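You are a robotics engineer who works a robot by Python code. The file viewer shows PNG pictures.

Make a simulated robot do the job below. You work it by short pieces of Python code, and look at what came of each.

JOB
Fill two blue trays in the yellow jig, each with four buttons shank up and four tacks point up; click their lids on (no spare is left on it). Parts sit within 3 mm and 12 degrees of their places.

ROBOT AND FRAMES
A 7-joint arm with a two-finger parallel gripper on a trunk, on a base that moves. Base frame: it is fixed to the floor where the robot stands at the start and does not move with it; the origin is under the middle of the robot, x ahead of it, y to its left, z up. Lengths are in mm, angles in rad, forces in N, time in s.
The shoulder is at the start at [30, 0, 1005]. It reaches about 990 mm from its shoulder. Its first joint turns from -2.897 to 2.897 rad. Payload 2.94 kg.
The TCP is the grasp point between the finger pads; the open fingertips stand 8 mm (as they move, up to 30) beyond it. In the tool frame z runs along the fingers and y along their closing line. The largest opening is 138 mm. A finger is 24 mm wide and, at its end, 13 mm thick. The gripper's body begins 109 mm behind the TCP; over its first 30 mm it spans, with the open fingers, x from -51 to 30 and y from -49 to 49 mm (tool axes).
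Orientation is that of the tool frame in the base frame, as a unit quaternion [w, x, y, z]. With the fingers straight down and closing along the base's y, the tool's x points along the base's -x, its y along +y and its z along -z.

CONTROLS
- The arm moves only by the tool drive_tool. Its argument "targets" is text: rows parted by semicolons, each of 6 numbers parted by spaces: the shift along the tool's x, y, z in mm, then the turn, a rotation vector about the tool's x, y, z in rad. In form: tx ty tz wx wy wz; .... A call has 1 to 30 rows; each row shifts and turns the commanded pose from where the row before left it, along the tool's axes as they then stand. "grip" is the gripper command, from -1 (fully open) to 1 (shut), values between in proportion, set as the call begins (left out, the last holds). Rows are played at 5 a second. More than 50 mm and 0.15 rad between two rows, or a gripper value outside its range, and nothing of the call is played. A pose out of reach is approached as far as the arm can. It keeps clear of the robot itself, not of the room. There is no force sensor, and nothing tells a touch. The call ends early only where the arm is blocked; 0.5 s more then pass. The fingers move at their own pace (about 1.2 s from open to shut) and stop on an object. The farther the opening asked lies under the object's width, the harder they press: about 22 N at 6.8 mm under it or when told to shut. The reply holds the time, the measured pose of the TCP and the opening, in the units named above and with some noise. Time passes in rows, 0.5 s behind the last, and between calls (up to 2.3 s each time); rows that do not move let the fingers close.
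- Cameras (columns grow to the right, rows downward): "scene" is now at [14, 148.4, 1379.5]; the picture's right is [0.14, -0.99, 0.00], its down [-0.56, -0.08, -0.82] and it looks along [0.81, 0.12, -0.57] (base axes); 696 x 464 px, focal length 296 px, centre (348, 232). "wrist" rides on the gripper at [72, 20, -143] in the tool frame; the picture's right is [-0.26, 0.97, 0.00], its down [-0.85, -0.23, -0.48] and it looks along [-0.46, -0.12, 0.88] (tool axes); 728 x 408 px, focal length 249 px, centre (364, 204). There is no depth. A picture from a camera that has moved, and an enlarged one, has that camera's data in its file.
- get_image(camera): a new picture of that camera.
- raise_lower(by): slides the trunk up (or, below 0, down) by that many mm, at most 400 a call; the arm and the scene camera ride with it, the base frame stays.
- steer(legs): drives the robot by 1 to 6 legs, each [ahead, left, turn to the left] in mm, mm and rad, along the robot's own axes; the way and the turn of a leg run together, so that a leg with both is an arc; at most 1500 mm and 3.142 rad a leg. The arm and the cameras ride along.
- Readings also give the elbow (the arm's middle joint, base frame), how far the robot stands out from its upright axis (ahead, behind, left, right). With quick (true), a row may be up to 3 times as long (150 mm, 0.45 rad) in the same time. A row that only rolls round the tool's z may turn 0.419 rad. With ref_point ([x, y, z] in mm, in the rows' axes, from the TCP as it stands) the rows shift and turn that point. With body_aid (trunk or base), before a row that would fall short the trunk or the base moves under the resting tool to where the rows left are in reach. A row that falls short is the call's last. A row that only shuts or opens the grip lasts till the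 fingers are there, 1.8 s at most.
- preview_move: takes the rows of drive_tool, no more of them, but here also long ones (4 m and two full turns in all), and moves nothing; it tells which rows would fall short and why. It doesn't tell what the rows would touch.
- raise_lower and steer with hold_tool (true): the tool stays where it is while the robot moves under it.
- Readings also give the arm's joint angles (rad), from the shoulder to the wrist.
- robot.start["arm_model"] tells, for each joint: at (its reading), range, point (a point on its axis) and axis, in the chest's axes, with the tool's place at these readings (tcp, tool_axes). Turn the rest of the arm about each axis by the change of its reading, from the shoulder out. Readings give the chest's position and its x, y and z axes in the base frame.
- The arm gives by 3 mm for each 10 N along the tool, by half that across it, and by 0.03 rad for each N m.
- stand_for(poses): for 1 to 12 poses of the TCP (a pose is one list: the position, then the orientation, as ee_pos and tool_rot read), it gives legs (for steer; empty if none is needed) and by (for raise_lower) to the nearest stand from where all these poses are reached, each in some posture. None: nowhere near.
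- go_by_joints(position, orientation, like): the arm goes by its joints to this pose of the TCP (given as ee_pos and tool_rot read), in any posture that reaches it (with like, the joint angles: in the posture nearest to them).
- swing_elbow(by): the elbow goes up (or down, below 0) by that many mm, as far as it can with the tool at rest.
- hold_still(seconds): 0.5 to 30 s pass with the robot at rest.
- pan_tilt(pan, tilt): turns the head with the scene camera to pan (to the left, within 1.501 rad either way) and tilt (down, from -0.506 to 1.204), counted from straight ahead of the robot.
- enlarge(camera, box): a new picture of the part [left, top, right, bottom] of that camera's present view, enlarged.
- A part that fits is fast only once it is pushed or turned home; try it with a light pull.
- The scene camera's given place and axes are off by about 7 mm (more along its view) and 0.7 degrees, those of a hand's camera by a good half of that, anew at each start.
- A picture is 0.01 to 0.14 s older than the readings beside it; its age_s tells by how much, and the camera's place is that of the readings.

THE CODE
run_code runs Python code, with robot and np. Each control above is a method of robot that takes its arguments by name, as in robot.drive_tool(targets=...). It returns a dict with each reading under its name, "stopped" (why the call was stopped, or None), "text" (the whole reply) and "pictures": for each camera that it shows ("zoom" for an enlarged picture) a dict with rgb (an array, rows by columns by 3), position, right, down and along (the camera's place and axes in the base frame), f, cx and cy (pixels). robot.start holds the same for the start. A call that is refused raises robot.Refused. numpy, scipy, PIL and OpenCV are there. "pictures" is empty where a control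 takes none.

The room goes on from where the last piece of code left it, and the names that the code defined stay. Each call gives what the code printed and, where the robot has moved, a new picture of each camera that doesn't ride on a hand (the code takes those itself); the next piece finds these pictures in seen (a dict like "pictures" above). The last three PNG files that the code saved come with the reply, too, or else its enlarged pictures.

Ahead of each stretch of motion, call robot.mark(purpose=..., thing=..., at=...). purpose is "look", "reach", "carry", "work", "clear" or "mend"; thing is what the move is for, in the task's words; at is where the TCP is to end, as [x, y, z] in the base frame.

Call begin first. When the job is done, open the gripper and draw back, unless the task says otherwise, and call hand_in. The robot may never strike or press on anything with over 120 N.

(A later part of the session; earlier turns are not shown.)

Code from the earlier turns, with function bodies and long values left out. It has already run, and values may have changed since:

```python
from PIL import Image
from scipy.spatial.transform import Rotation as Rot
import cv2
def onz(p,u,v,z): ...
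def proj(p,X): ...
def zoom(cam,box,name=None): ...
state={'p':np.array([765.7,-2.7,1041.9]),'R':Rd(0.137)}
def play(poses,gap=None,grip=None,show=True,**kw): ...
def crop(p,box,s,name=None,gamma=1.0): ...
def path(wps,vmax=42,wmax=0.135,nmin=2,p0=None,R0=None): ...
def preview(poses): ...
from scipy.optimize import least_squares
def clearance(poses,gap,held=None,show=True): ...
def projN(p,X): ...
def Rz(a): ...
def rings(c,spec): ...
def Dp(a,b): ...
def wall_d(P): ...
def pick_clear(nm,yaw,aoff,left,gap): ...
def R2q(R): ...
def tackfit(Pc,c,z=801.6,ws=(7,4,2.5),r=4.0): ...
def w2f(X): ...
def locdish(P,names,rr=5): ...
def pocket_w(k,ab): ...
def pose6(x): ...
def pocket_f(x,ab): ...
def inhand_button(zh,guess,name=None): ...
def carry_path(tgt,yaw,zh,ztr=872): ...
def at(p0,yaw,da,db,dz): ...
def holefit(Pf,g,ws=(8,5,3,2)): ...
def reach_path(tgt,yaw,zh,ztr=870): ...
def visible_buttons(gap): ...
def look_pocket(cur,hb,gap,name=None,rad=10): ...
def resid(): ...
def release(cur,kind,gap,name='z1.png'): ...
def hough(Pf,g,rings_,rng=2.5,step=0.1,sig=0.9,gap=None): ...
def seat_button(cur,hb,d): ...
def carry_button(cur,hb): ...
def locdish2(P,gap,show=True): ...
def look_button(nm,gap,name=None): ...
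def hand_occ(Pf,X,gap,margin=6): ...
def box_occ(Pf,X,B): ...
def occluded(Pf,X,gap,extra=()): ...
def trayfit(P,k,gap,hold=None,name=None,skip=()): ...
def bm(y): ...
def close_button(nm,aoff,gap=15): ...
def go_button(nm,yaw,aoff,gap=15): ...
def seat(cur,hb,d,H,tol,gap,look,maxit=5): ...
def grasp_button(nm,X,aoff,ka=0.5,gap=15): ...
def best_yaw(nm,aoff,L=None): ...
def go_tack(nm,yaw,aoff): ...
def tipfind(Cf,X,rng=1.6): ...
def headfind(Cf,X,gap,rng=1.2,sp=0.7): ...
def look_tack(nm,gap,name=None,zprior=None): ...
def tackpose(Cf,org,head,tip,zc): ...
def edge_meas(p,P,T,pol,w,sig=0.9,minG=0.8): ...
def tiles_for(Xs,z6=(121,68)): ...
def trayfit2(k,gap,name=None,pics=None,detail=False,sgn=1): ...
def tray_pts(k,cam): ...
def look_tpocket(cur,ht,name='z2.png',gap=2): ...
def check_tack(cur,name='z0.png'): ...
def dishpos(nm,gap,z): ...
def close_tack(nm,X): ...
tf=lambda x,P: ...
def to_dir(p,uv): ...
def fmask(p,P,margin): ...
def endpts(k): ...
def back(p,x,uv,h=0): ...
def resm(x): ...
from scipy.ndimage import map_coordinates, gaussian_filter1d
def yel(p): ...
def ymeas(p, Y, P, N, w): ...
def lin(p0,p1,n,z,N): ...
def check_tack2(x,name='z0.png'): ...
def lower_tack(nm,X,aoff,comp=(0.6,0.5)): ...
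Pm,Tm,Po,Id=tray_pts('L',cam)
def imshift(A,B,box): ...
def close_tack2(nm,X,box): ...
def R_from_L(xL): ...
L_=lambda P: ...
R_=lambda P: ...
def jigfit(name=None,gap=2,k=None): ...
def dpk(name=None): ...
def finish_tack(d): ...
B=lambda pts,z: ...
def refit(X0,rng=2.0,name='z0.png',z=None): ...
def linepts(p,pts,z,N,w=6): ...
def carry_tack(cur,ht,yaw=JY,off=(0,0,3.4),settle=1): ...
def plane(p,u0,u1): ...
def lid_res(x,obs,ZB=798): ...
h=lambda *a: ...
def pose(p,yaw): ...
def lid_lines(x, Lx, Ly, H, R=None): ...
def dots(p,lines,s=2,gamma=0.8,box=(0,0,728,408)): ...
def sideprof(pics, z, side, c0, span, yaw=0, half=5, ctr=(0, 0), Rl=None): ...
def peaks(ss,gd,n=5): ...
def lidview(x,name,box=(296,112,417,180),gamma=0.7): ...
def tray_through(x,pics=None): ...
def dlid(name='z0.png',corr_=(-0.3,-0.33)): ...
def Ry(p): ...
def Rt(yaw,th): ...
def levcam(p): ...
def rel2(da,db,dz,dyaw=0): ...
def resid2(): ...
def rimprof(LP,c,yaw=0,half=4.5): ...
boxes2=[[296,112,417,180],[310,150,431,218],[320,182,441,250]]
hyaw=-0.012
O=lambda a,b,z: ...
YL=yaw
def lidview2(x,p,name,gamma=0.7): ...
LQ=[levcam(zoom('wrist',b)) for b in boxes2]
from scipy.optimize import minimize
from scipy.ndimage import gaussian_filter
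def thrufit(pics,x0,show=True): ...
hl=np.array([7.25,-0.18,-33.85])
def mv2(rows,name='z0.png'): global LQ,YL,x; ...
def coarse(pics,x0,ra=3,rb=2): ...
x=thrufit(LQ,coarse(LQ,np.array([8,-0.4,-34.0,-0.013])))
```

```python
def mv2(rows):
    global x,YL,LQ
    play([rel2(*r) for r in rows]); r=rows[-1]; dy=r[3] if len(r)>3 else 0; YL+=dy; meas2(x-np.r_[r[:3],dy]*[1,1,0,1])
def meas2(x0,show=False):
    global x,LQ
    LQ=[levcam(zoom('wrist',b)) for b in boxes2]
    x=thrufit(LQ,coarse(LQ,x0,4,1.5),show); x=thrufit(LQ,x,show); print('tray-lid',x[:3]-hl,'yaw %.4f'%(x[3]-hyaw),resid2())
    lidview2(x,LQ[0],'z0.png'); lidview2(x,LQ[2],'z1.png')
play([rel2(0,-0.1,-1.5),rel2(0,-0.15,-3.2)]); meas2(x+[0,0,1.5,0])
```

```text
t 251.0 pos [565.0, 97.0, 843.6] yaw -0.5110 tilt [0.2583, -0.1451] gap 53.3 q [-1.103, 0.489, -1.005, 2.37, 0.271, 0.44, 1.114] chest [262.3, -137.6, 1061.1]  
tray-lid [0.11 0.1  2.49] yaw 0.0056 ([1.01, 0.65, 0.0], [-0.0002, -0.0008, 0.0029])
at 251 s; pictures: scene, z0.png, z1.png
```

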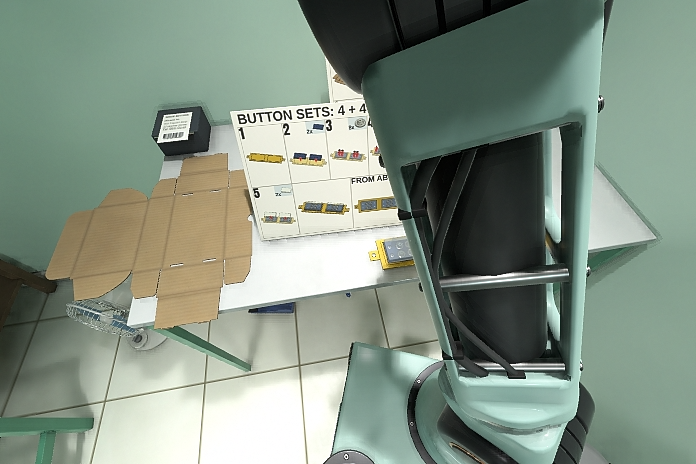

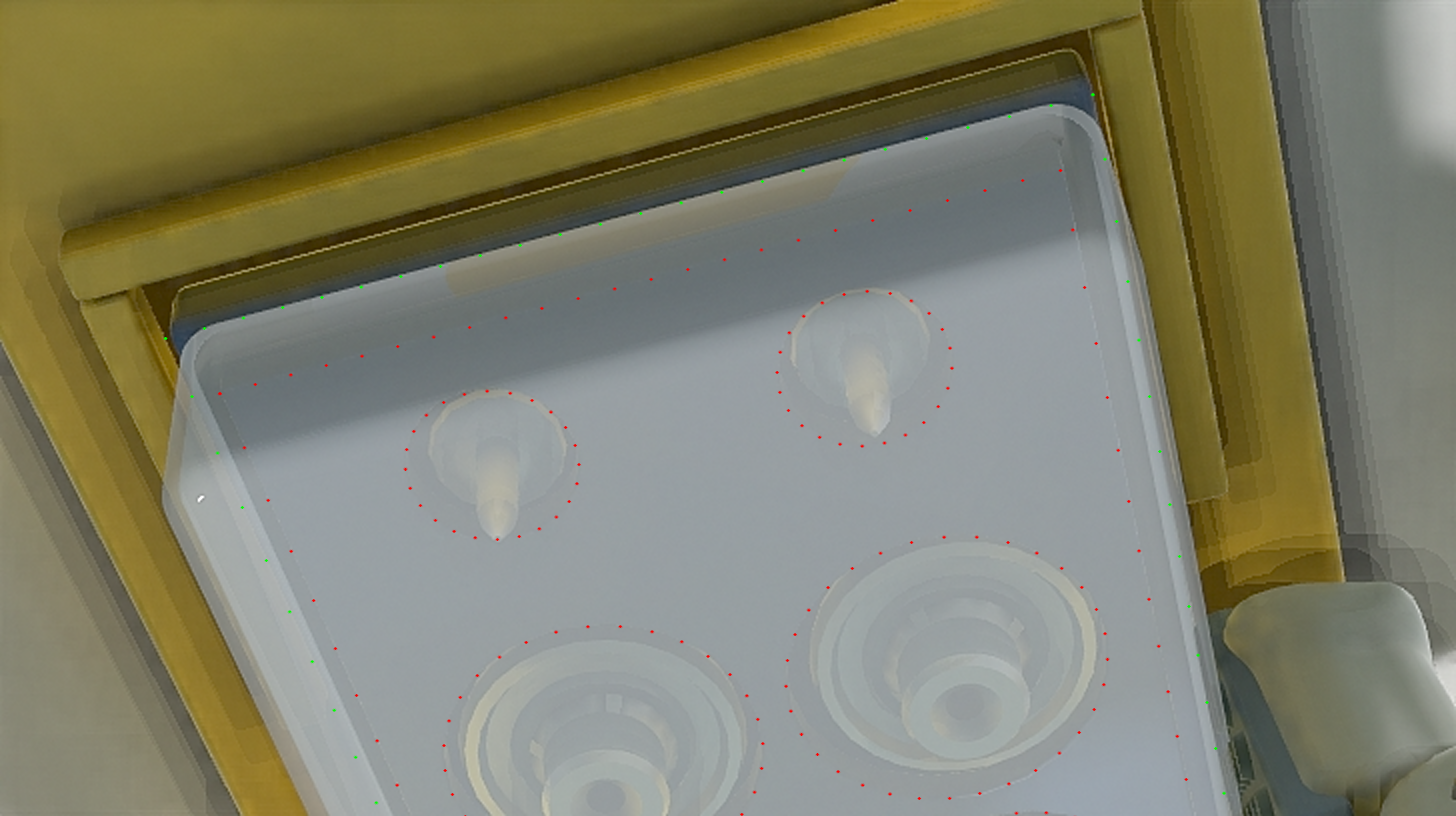

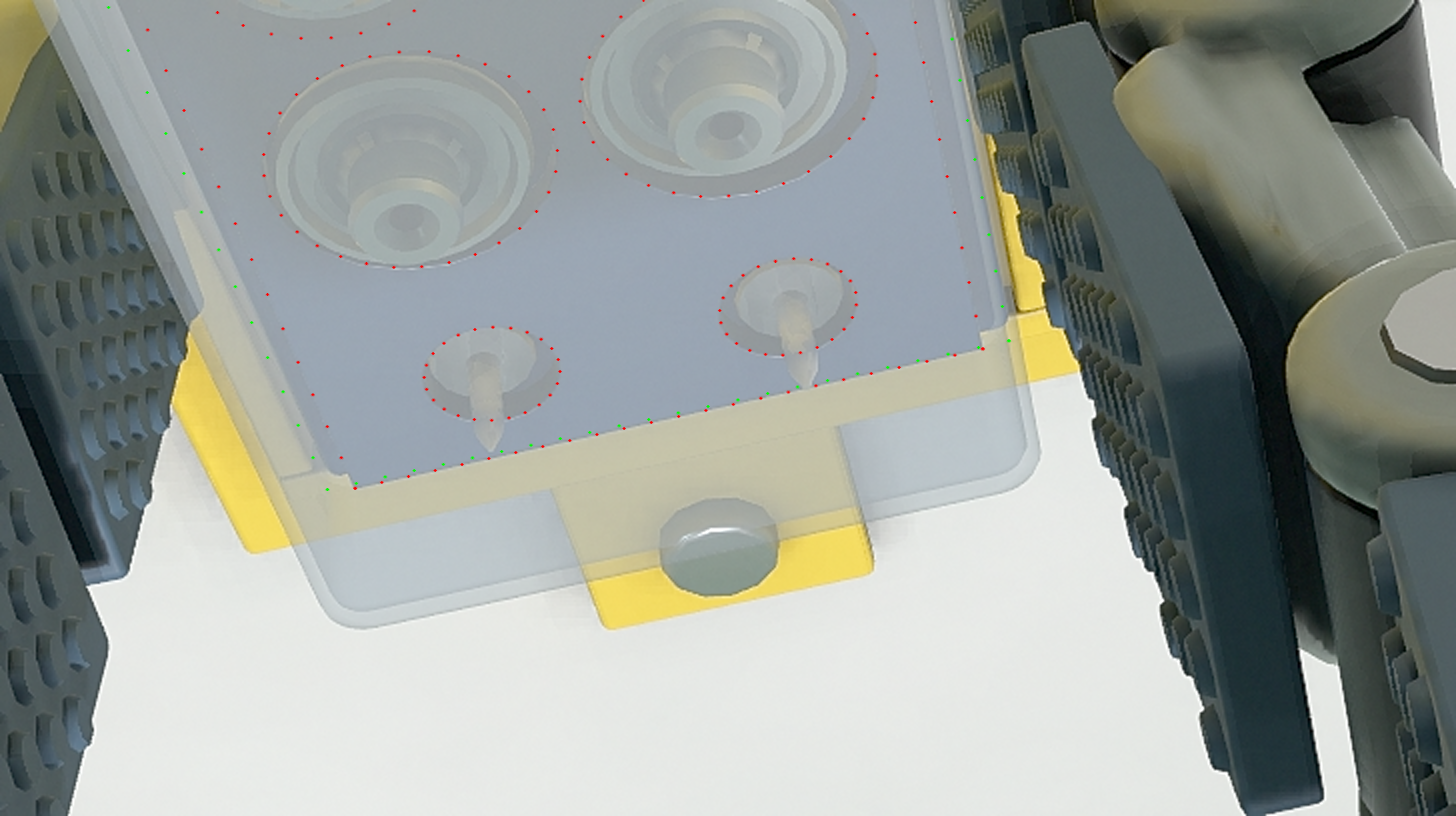

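```python
robot.mark(purpose='work',thing='press the right lid home',at=[float(v) for v in state['m']-[0,0,1]])
z_free=state['p'][2]
play([rel2(0,0,-3),rel2(0,0,-6),rel2(0,0,-8.5),rel2(0,0,-8.5)]); meas2(x+[0,0,0.7,0]); PP=LQ; xp=x.copy()
rimprof(LQ,np.array([6.76,-0.1,-33.2]),yaw=hyaw,half=0.8)
```

```text
t 251.9 pos [563.4, 97.7, 841.2] yaw -0.5164 tilt [0.2647, -0.1433] gap 53.3 q [-1.103, 0.497, -1.0, 2.37, 0.278, 0.433, 1.121] chest [262.0, -137.7, 1062.4]  
tray-lid [ 0.35 -0.1   3.13] yaw 0.0099 ([-0.73, 0.47, 6.1], [0.0058, -0.0057, -0.0006])
near (-20, -8) [(-0.64, -7.9), (-0.2, -22.6), (0.04, 6.9), (0.36, 417.2), (0.64, -13.2)]
near (8, 20) [(-0.52, -23.1), (-0.28, 33.3), (0.24, 385.0), (0.48, -14.8), (0.68, -13.7)]
far (-18, -6) [(-0.64, -1.0), (-0.44, 0.3), (-0.2, -1.0), (0.12, 0.1), (0.6, -1.9)]
far (6, 18) [(-0.56, 1.1), (-0.36, -0.3), (-0.2, 0.4), (0.08, -1.4), (0.6, -1.0)]
left (-36, -20) [(-0.76, 3.4), (-0.52, 3.1), (-0.24, -120.2), (-0.0, 6.6), (0.44, 17.6)]
left (20, 36) [(-0.64, 16.0), (-0.0, -79.6), (0.28, 11.7), (0.64, -1.0)]
right (-36, -20) [(-0.6, -6.2), (-0.32, -13.0), (-0.08, 117.9), (0.56, -104.8)]
right (20, 36) [(-0.76, 1.8), (-0.2, -11.2), (-0.0, 66.2), (0.64, -76.1)]
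at 252 s; pictures: scene, z0.png, z1.png
```

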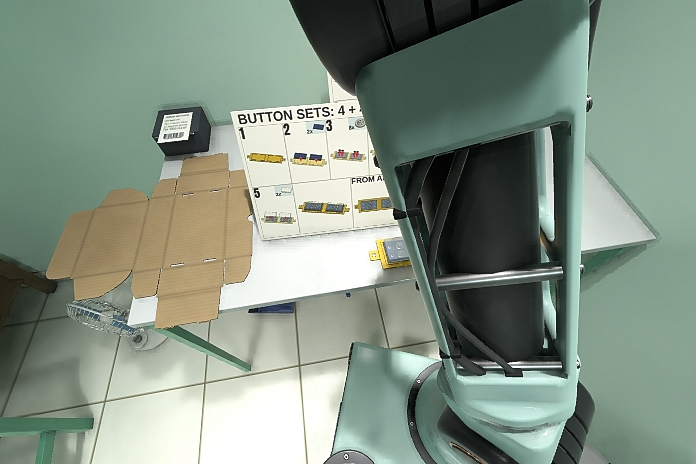

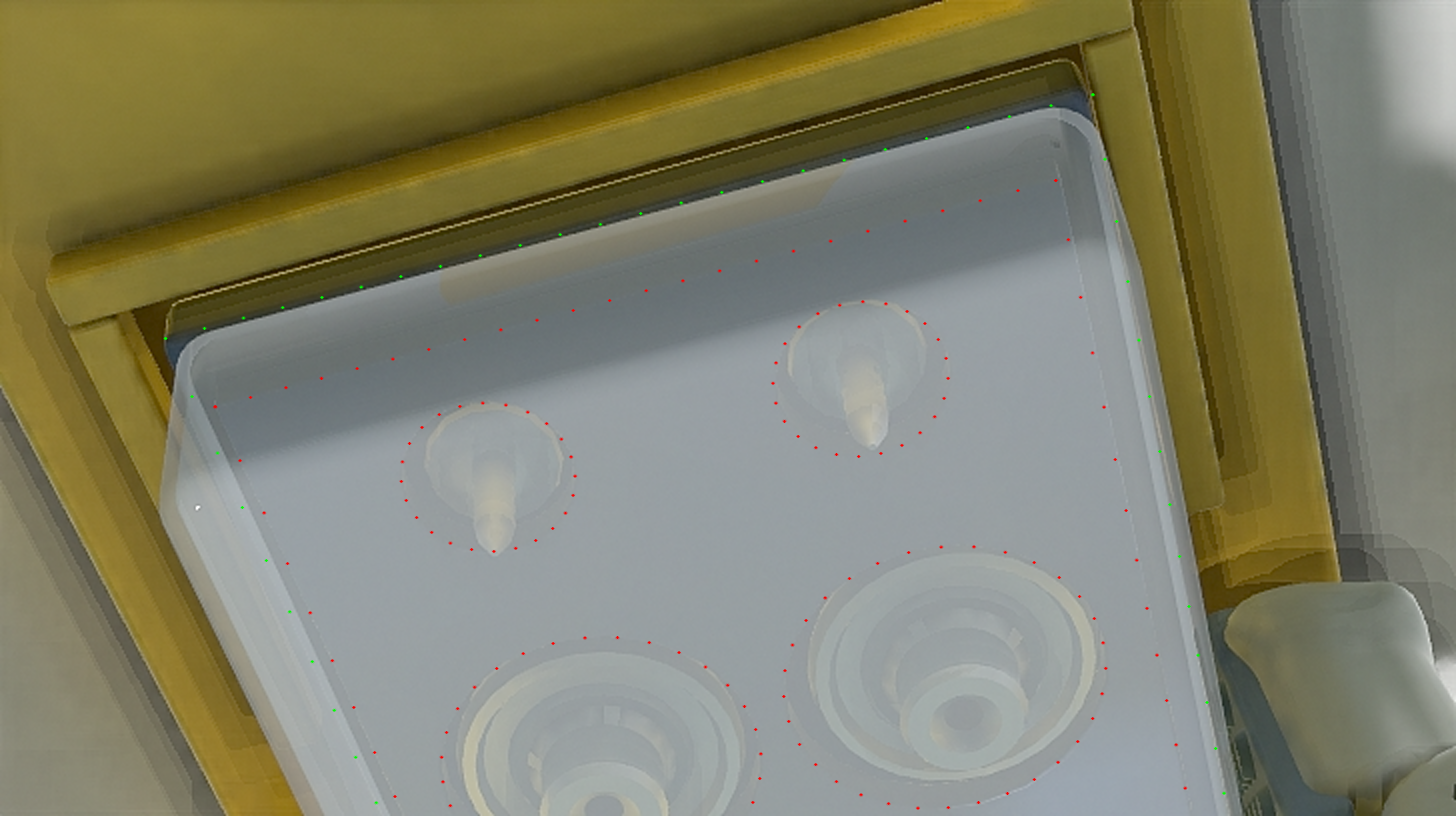

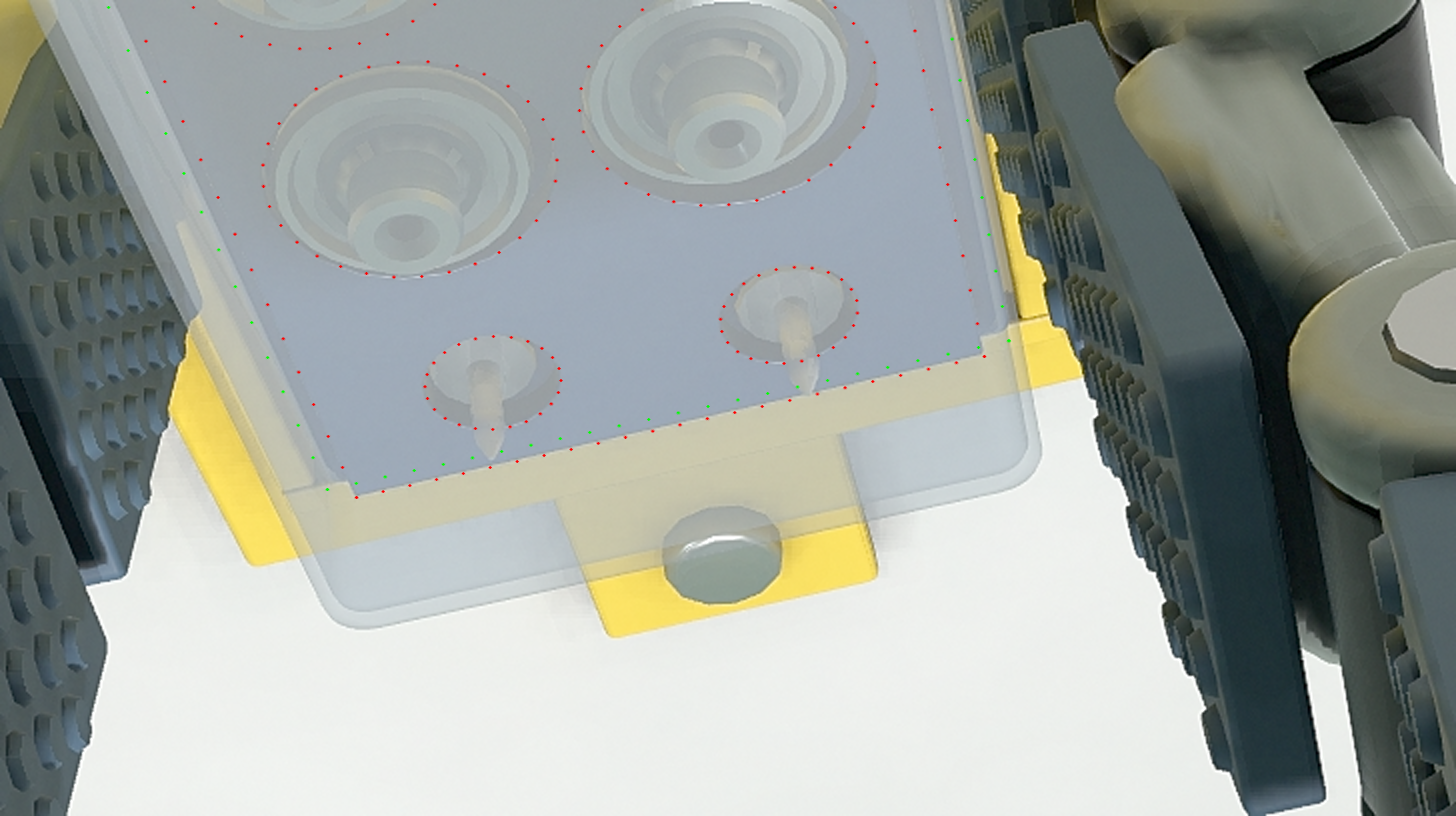

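```python
robot.mark(purpose='work',thing='light pull on the right lid',at=[float(v) for v in state['m']+[0,0,2]])
play([rel2(0,0,4),rel2(0,0,8),rel2(0,0,9.6)]); meas2(xp); print(x-xp)
print('tack shift near',imshift(PP[0],LQ[0],[380,140,480,235]),'far',imshift(PP[2],LQ[2],[355,125,435,200]))
print('screw shift',imshift(PP[2],LQ[2],[322,245,402,310]),'ridge shift',imshift(PP[0],LQ[0],[10,100,70,180]))
```

```text
t 252.9 pos [563.6, 95.8, 844.6] yaw -0.5155 tilt [0.2563, -0.1453] gap 52.8 q [-1.107, 0.485, -1.011, 2.372, 0.271, 0.445, 1.119] chest [263.3, -137.6, 1061.6]  
tray-lid [ 0.83 -0.24  2.54] yaw 0.0123 ([0.38, -1.09, -0.1], [-0.0001, 0.001, -0.0015])
[ 0.47 -0.14 -0.59  0.  ]
tack shift near [-0.3   0.13] far [ 0.23 -0.63]
screw shift [ 6.8  -6.86] ridge shift [ 13.61 -12.42]
at 253 s; pictures: scene, z0.png, z1.png
```

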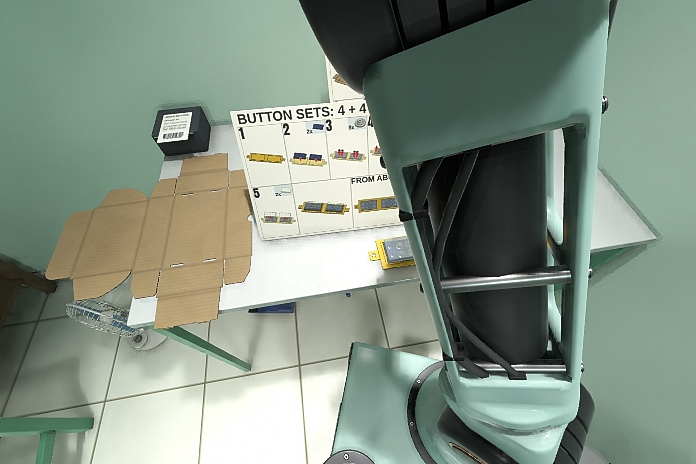

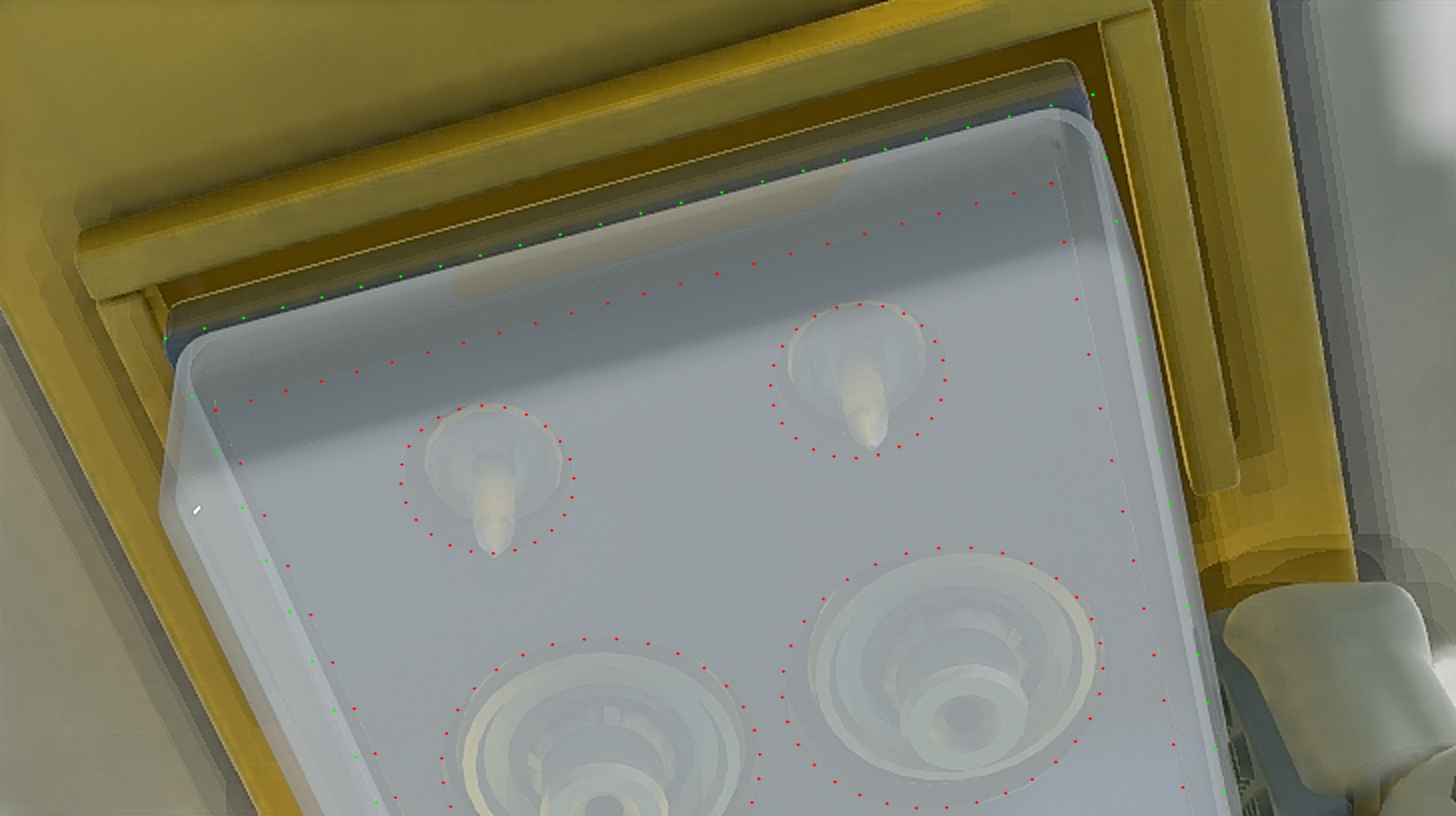

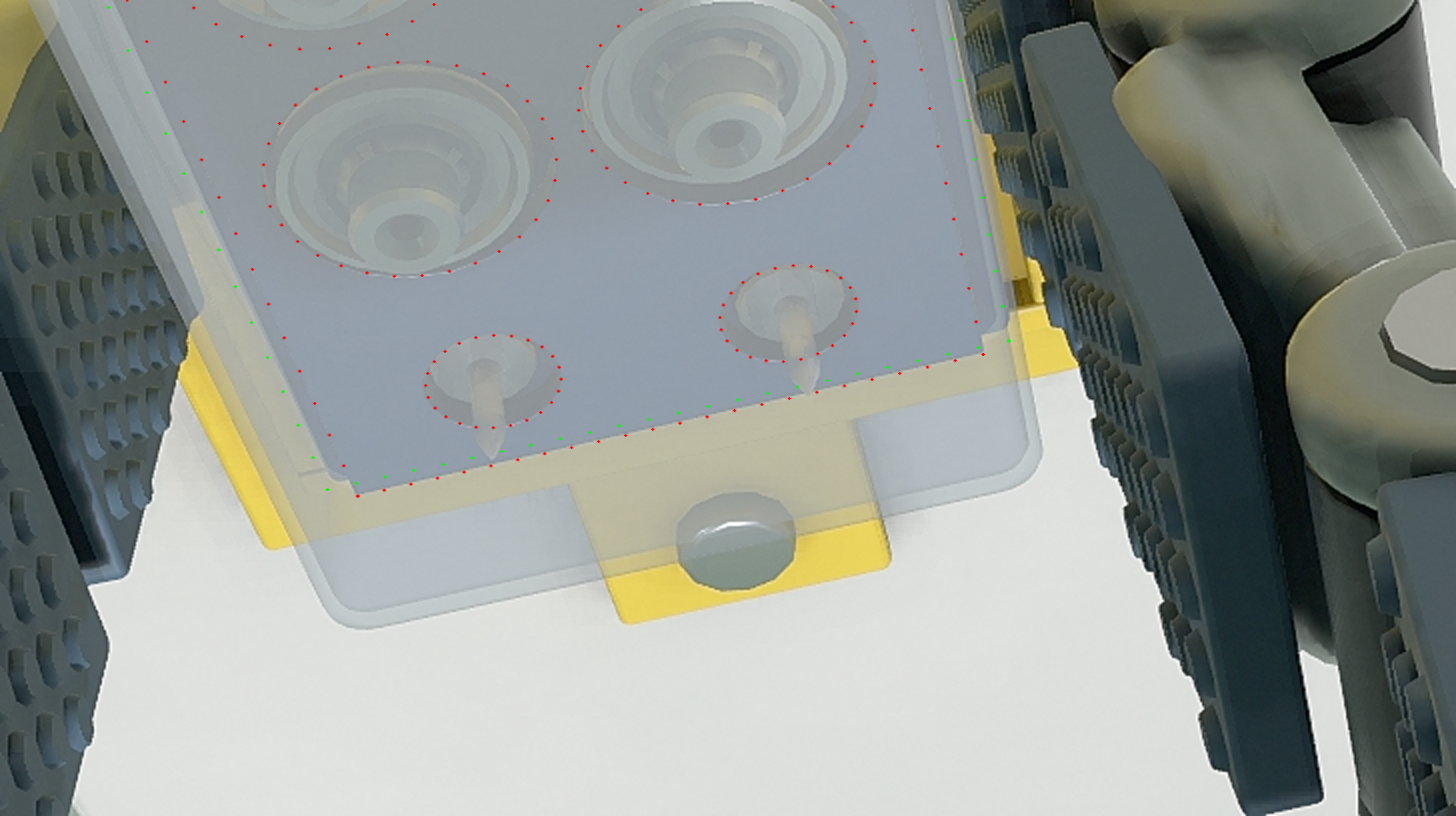

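```python
A1=onz(PP[2],362,276,xp[2]-8); A2=onz(PP[0],28,143,xp[2]-5.5)
s=least_squares(lambda v:np.r_[proj(LQ[2],A1+v)-[362+6.8,276-6.86],proj(LQ[0],A2+v)-[28+13.6,143-12.4]],np.zeros(3)); print('jig moved in hand by',s.x,s.fun)
dz=-s.x[2]
robot.mark(purpose='carry',thing='closed right tray back into its nest',at=[float(v) for v in state['m']-[0,0,2.3]])
play([rel2(0,0.6,-1.2),rel2(0,0.7,-2.5)])
LR=[levcam(zoom('wrist',b)) for b in boxes2]; print(resid2())
s1=imshift(PP[2],LR[2],[322,245,402,310]); s2=imshift(PP[0],LR[0],[10,100,70,180])
s=least_squares(lambda v:np.r_[proj(LR[2],A1+v)-np.array([362,276])-s1,proj(LR[0],A2+v)-np.array([28,143])-s2],np.zeros(3)); print('jig now against pressed state',s.x,s.fun)
Image.fromarray(crop(LR[0],[0,0,728,408],2,None,0.7)).save('z0.png')
```

```text
jig moved in hand by [-0.46  1.61 -0.92] [ 1.49 -1.27 -1.01  0.86]
t 253.7 pos [563.6, 96.3, 841.6] yaw -0.5182 tilt [0.2618, -0.1471] gap 52.8 q [-1.11, 0.496, -1.005, 2.37, 0.274, 0.438, 1.126] chest [263.1, -137.7, 1061.8]  
([0.14, -1.35, -0.6], [0.0018, -0.005, -0.0037])
jig now against pressed state [ 0.61  0.09 -0.16] [-0.28  0.24  0.19 -0.16]
at 254 s; pictures: scene, z0.png
```

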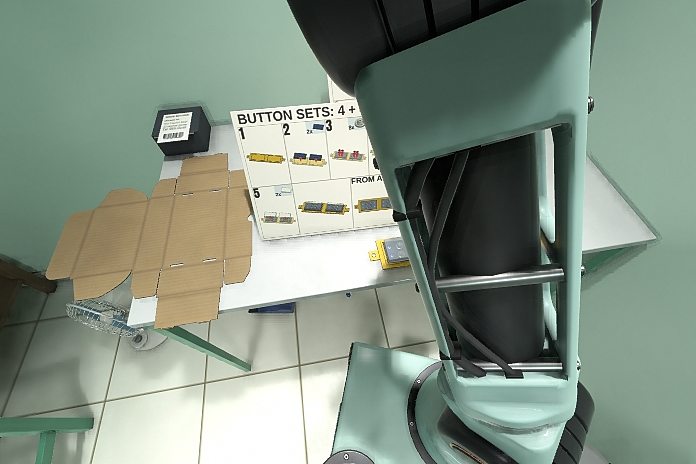

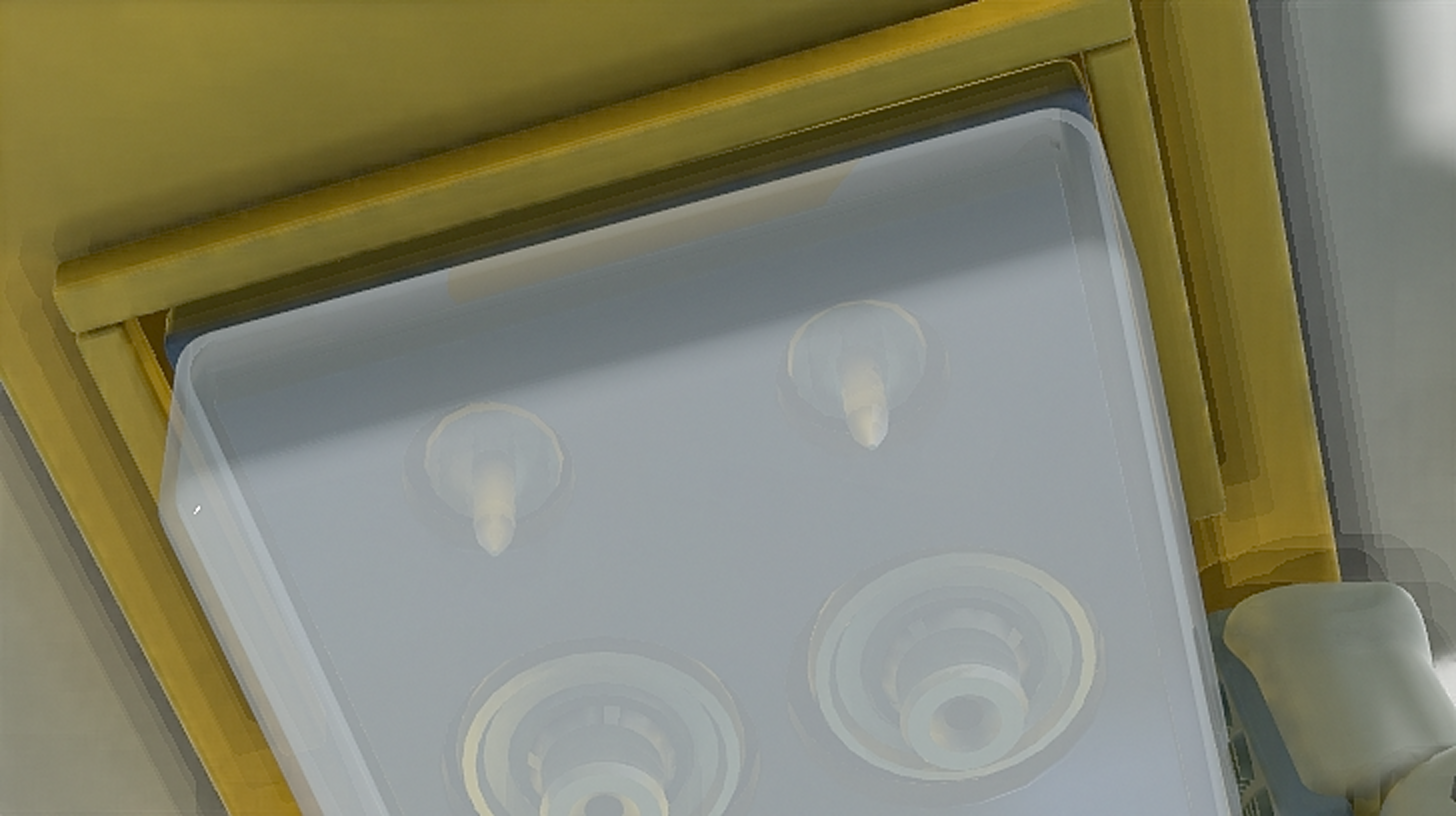

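```python
def patchshift(A,B,c,h=22,init=(0,0)):
    a=A['rgb'].astype(np.float32); b=B['rgb'].astype(np.float32); f=lambda z:np.log(z.mean(2)+8)
    a,b=f(a),f(b); x0,y0=max(int(c[0]-h),0),max(int(c[1]-h),0); T=a[y0:int(c[1]+h),x0:int(c[0]+h)]
    X0,Y0=max(x0-22,0),max(y0-22,0); S_=b[Y0:int(c[1]+h)+22,X0:int(c[0]+h)+22]
    m=cv2.matchTemplate(S_,T,cv2.TM_CCOEFF_NORMED); j,i=np.unravel_index(m.argmax(),m.shape)
    sub=lambda u,v,w:0.5*(u-w)/(u-2*v+w)
    di=sub(*m[j,i-1:i+2]) if 0<i<m.shape[1]-1 else 0; dj=sub(*m[j-1:j+2,i]) if 0<j<m.shape[0]-1 else 0
    return np.array([X0+i+di-x0,Y0+j+dj-y0]),m.max()
J_=[(0,(28,132),-5.5,14),(0,(36,160),-5.5,12),(0,(560,22),-5.5,10),(0,(606,252),-5.5,9),(2,(362,282),-8,26),(2,(310,314),-10,12),(2,(434,286),-10,10),(2,(128,278),-8.5,10)]
T_=[(0,(246,235),2,38),(0,(432,185),2,38),(0,(482,360),4,36),(2,(245,192),1,32),(2,(397,158),1,32),(2,(205,112),4,30)]
for nm_,F_ in(('jig',J_),('tray',T_)):
    ob=[]
    for i,c,hz,h in F_:
        s_,m=patchshift(PP[i],LQ[i],c,h); ob.append((i,onz(PP[i],*c,xp[2]+hz),np.array(c)+s_)); print(nm_,c,s_,round(float(m),2))
    def rs(v): return np.r_[np.concatenate([proj(LQ[i],Rot.from_rotvec(v[3:]).as_matrix()@(P-xp[:3])+xp[:3]+v[:3])-uv for i,P,uv in ob])/0.3,v[3:5]/0.006]
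    s=least_squares(rs,np.zeros(6),loss='soft_l1'); print(nm_,'moved in hand',s.x[:3],np.round(s.x[3:],4).tolist(),'sd',np.sqrt(np.diag(np.linalg.inv(s.jac.T@s.jac)))[:3],'res',np.round(np.abs(s.fun).max()*0.3,2))
```

```text
jig (28, 132) [ 13.75 -12.1 ] 0.95
jig (36, 160) [ 13.74 -12.69] 0.87
jig (560, 22) [  8.94 -10.56] 0.88
jig (606, 252) [-1.16 -6.5 ] 0.63
jig (362, 282) [ 6.93 -6.91] 0.96
jig (310, 314) [ 6.87 -6.55] 0.97
jig (434, 286) [ 6.71 -5.61] 0.93
jig (128, 278) [ 8.06 -8.16] 0.94
jig moved in hand [ 0.21  1.23 -1.93] [0.0053, -0.0093, 0.0001] sd [0.06 0.03 0.1 ] res 8.91
tray (246, 235) [-0.05  0.36] 0.99
tray (432, 185) [-0.06  0.22] 0.99
tray (482, 360) [-0.03 -0.01] 0.97
tray (245, 192) [ 0.33 -0.65] 0.94
tray (397, 158) [ 0.23 -0.75] 0.95
tray (205, 112) [-0.04 -0.18] 0.87
tray moved in hand [-0.01  0.02 -0.02] [0.0001, 0.0026, 0.0008] sd [0.15 0.03 0.18] res 0.22
at 254 s; pictures: none, as the robot has not moved
```

```python
p0=state['p'].copy(); R0=state['R']; ua=Rz(YL)@[1,0,0]; pe=np.array([740.,10,935])
wps=[(p0-3*ua+[0,0,18],R0),(p0+4*ua+[0,0,48],Rt(YL,0.27)),(np.r_[650,50,922],Rt(-0.42,0.12)),(pe,Rt(-0.35,0.0))]
ps=[(p0,R0)]+path(wps,vmax=42); cl=clearance(ps,72); t=preview(ps)
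assert 'every row' in t and min([v[0] for v in cl.values()]+[99])>12
robot.mark(purpose='clear',thing='right lid and the jig',at=[float(v) for v in pe])
play(ps,gap=72)
SF=zoom('scene',[370,205,486,282],'z0.png')
WF=robot.get_image(camera='wrist')['pictures']['wrist']; Image.fromarray(crop(WF,[0,0,728,408],2,None,0.9)).save('z1.png')
zoom('scene',[420,85,594,201],'z2.png');
```

```text
{'card1': (59, 0, [16.0, 69.0, -35.0])}
8 rows: every row is in reach
t 256.3 pos [739.6, 8.7, 933.3] yaw -0.3517 tilt [-0.0036, 0.0027] gap 71.9 q [-0.241, 0.515, -0.833, 1.812, 0.443, 1.016, 0.258] chest [263.0, -137.7, 1061.8]
at 256 s; pictures: scene, z0.png, z1.png, z2.png
```

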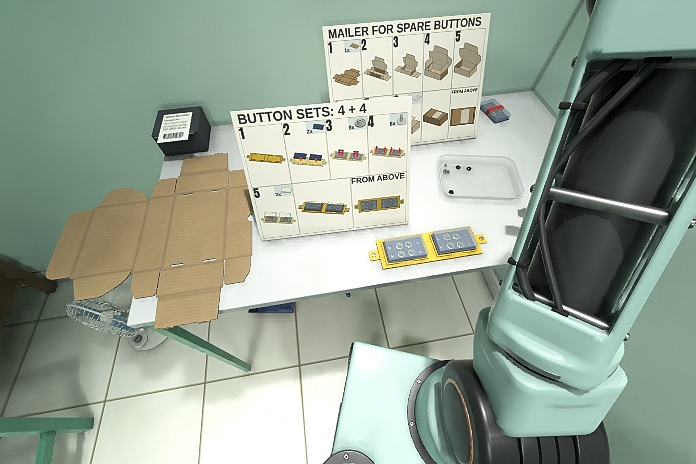

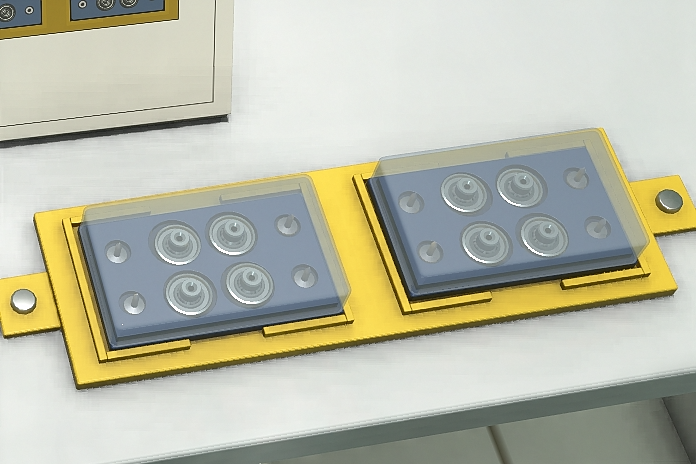

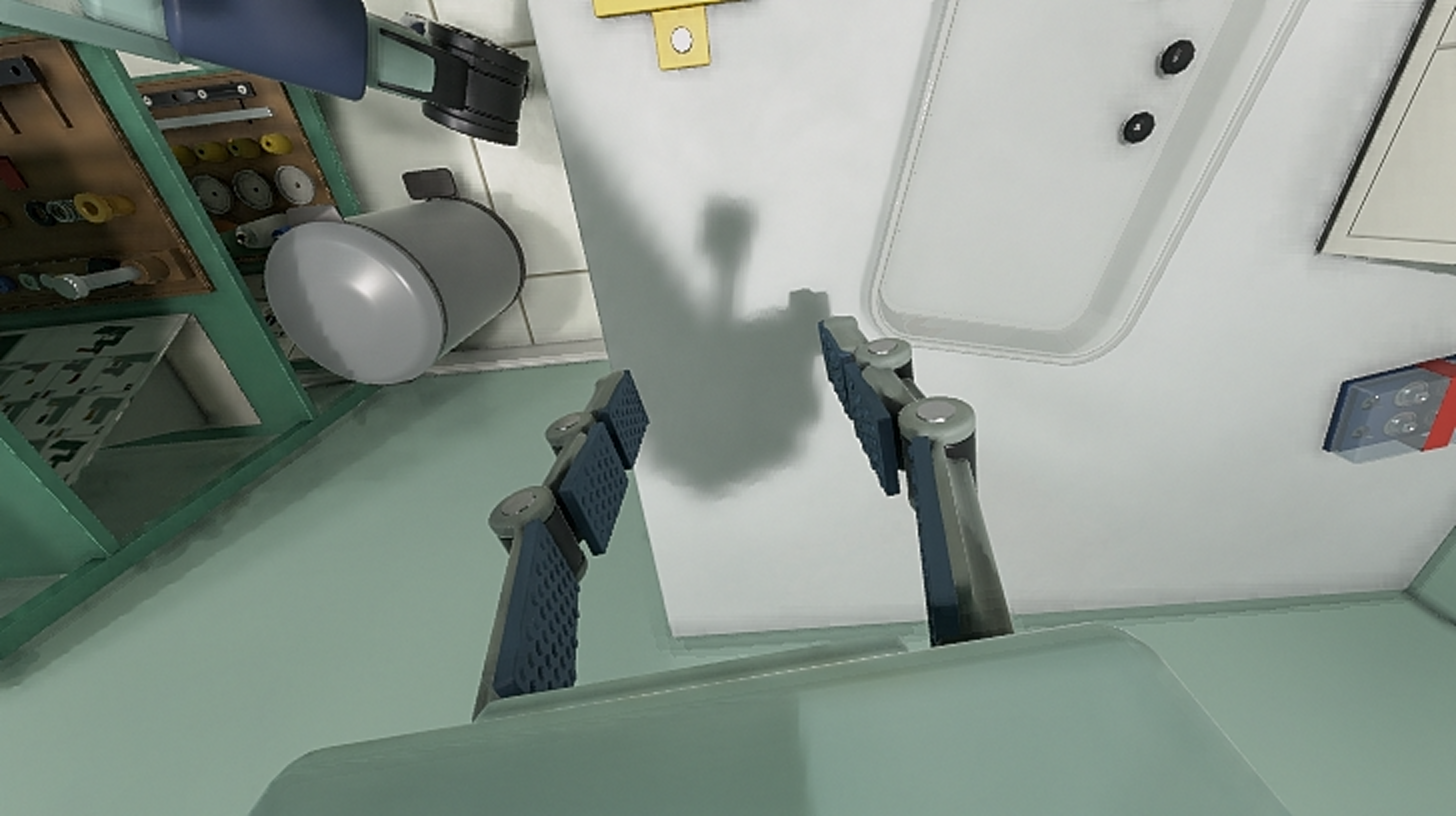

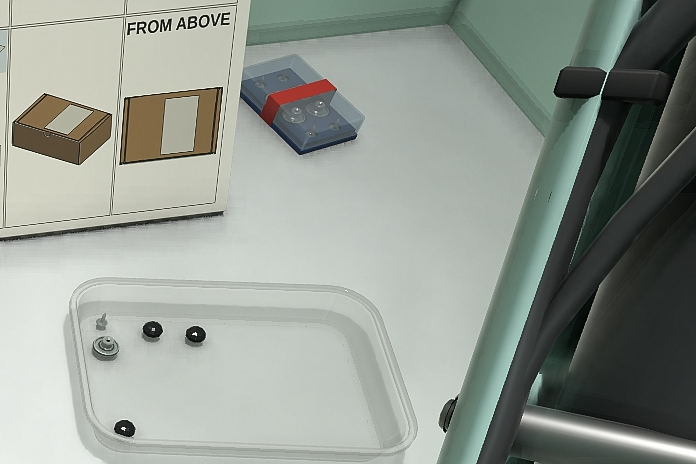

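```python
zoom('scene',[374,226,438,269],'z0.png'); zoom('scene',[424,218,488,261],'z1.png');
```

```text
at 256 s; pictures: z0.png, z1.png
```

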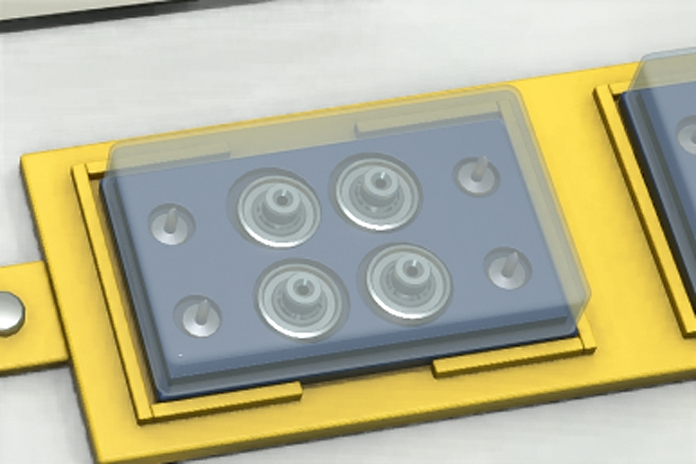

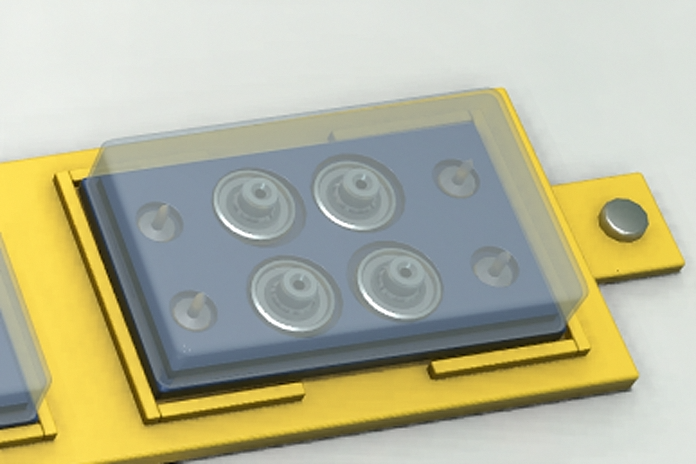

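Request:
hand_in()

```text
Handed in.
```

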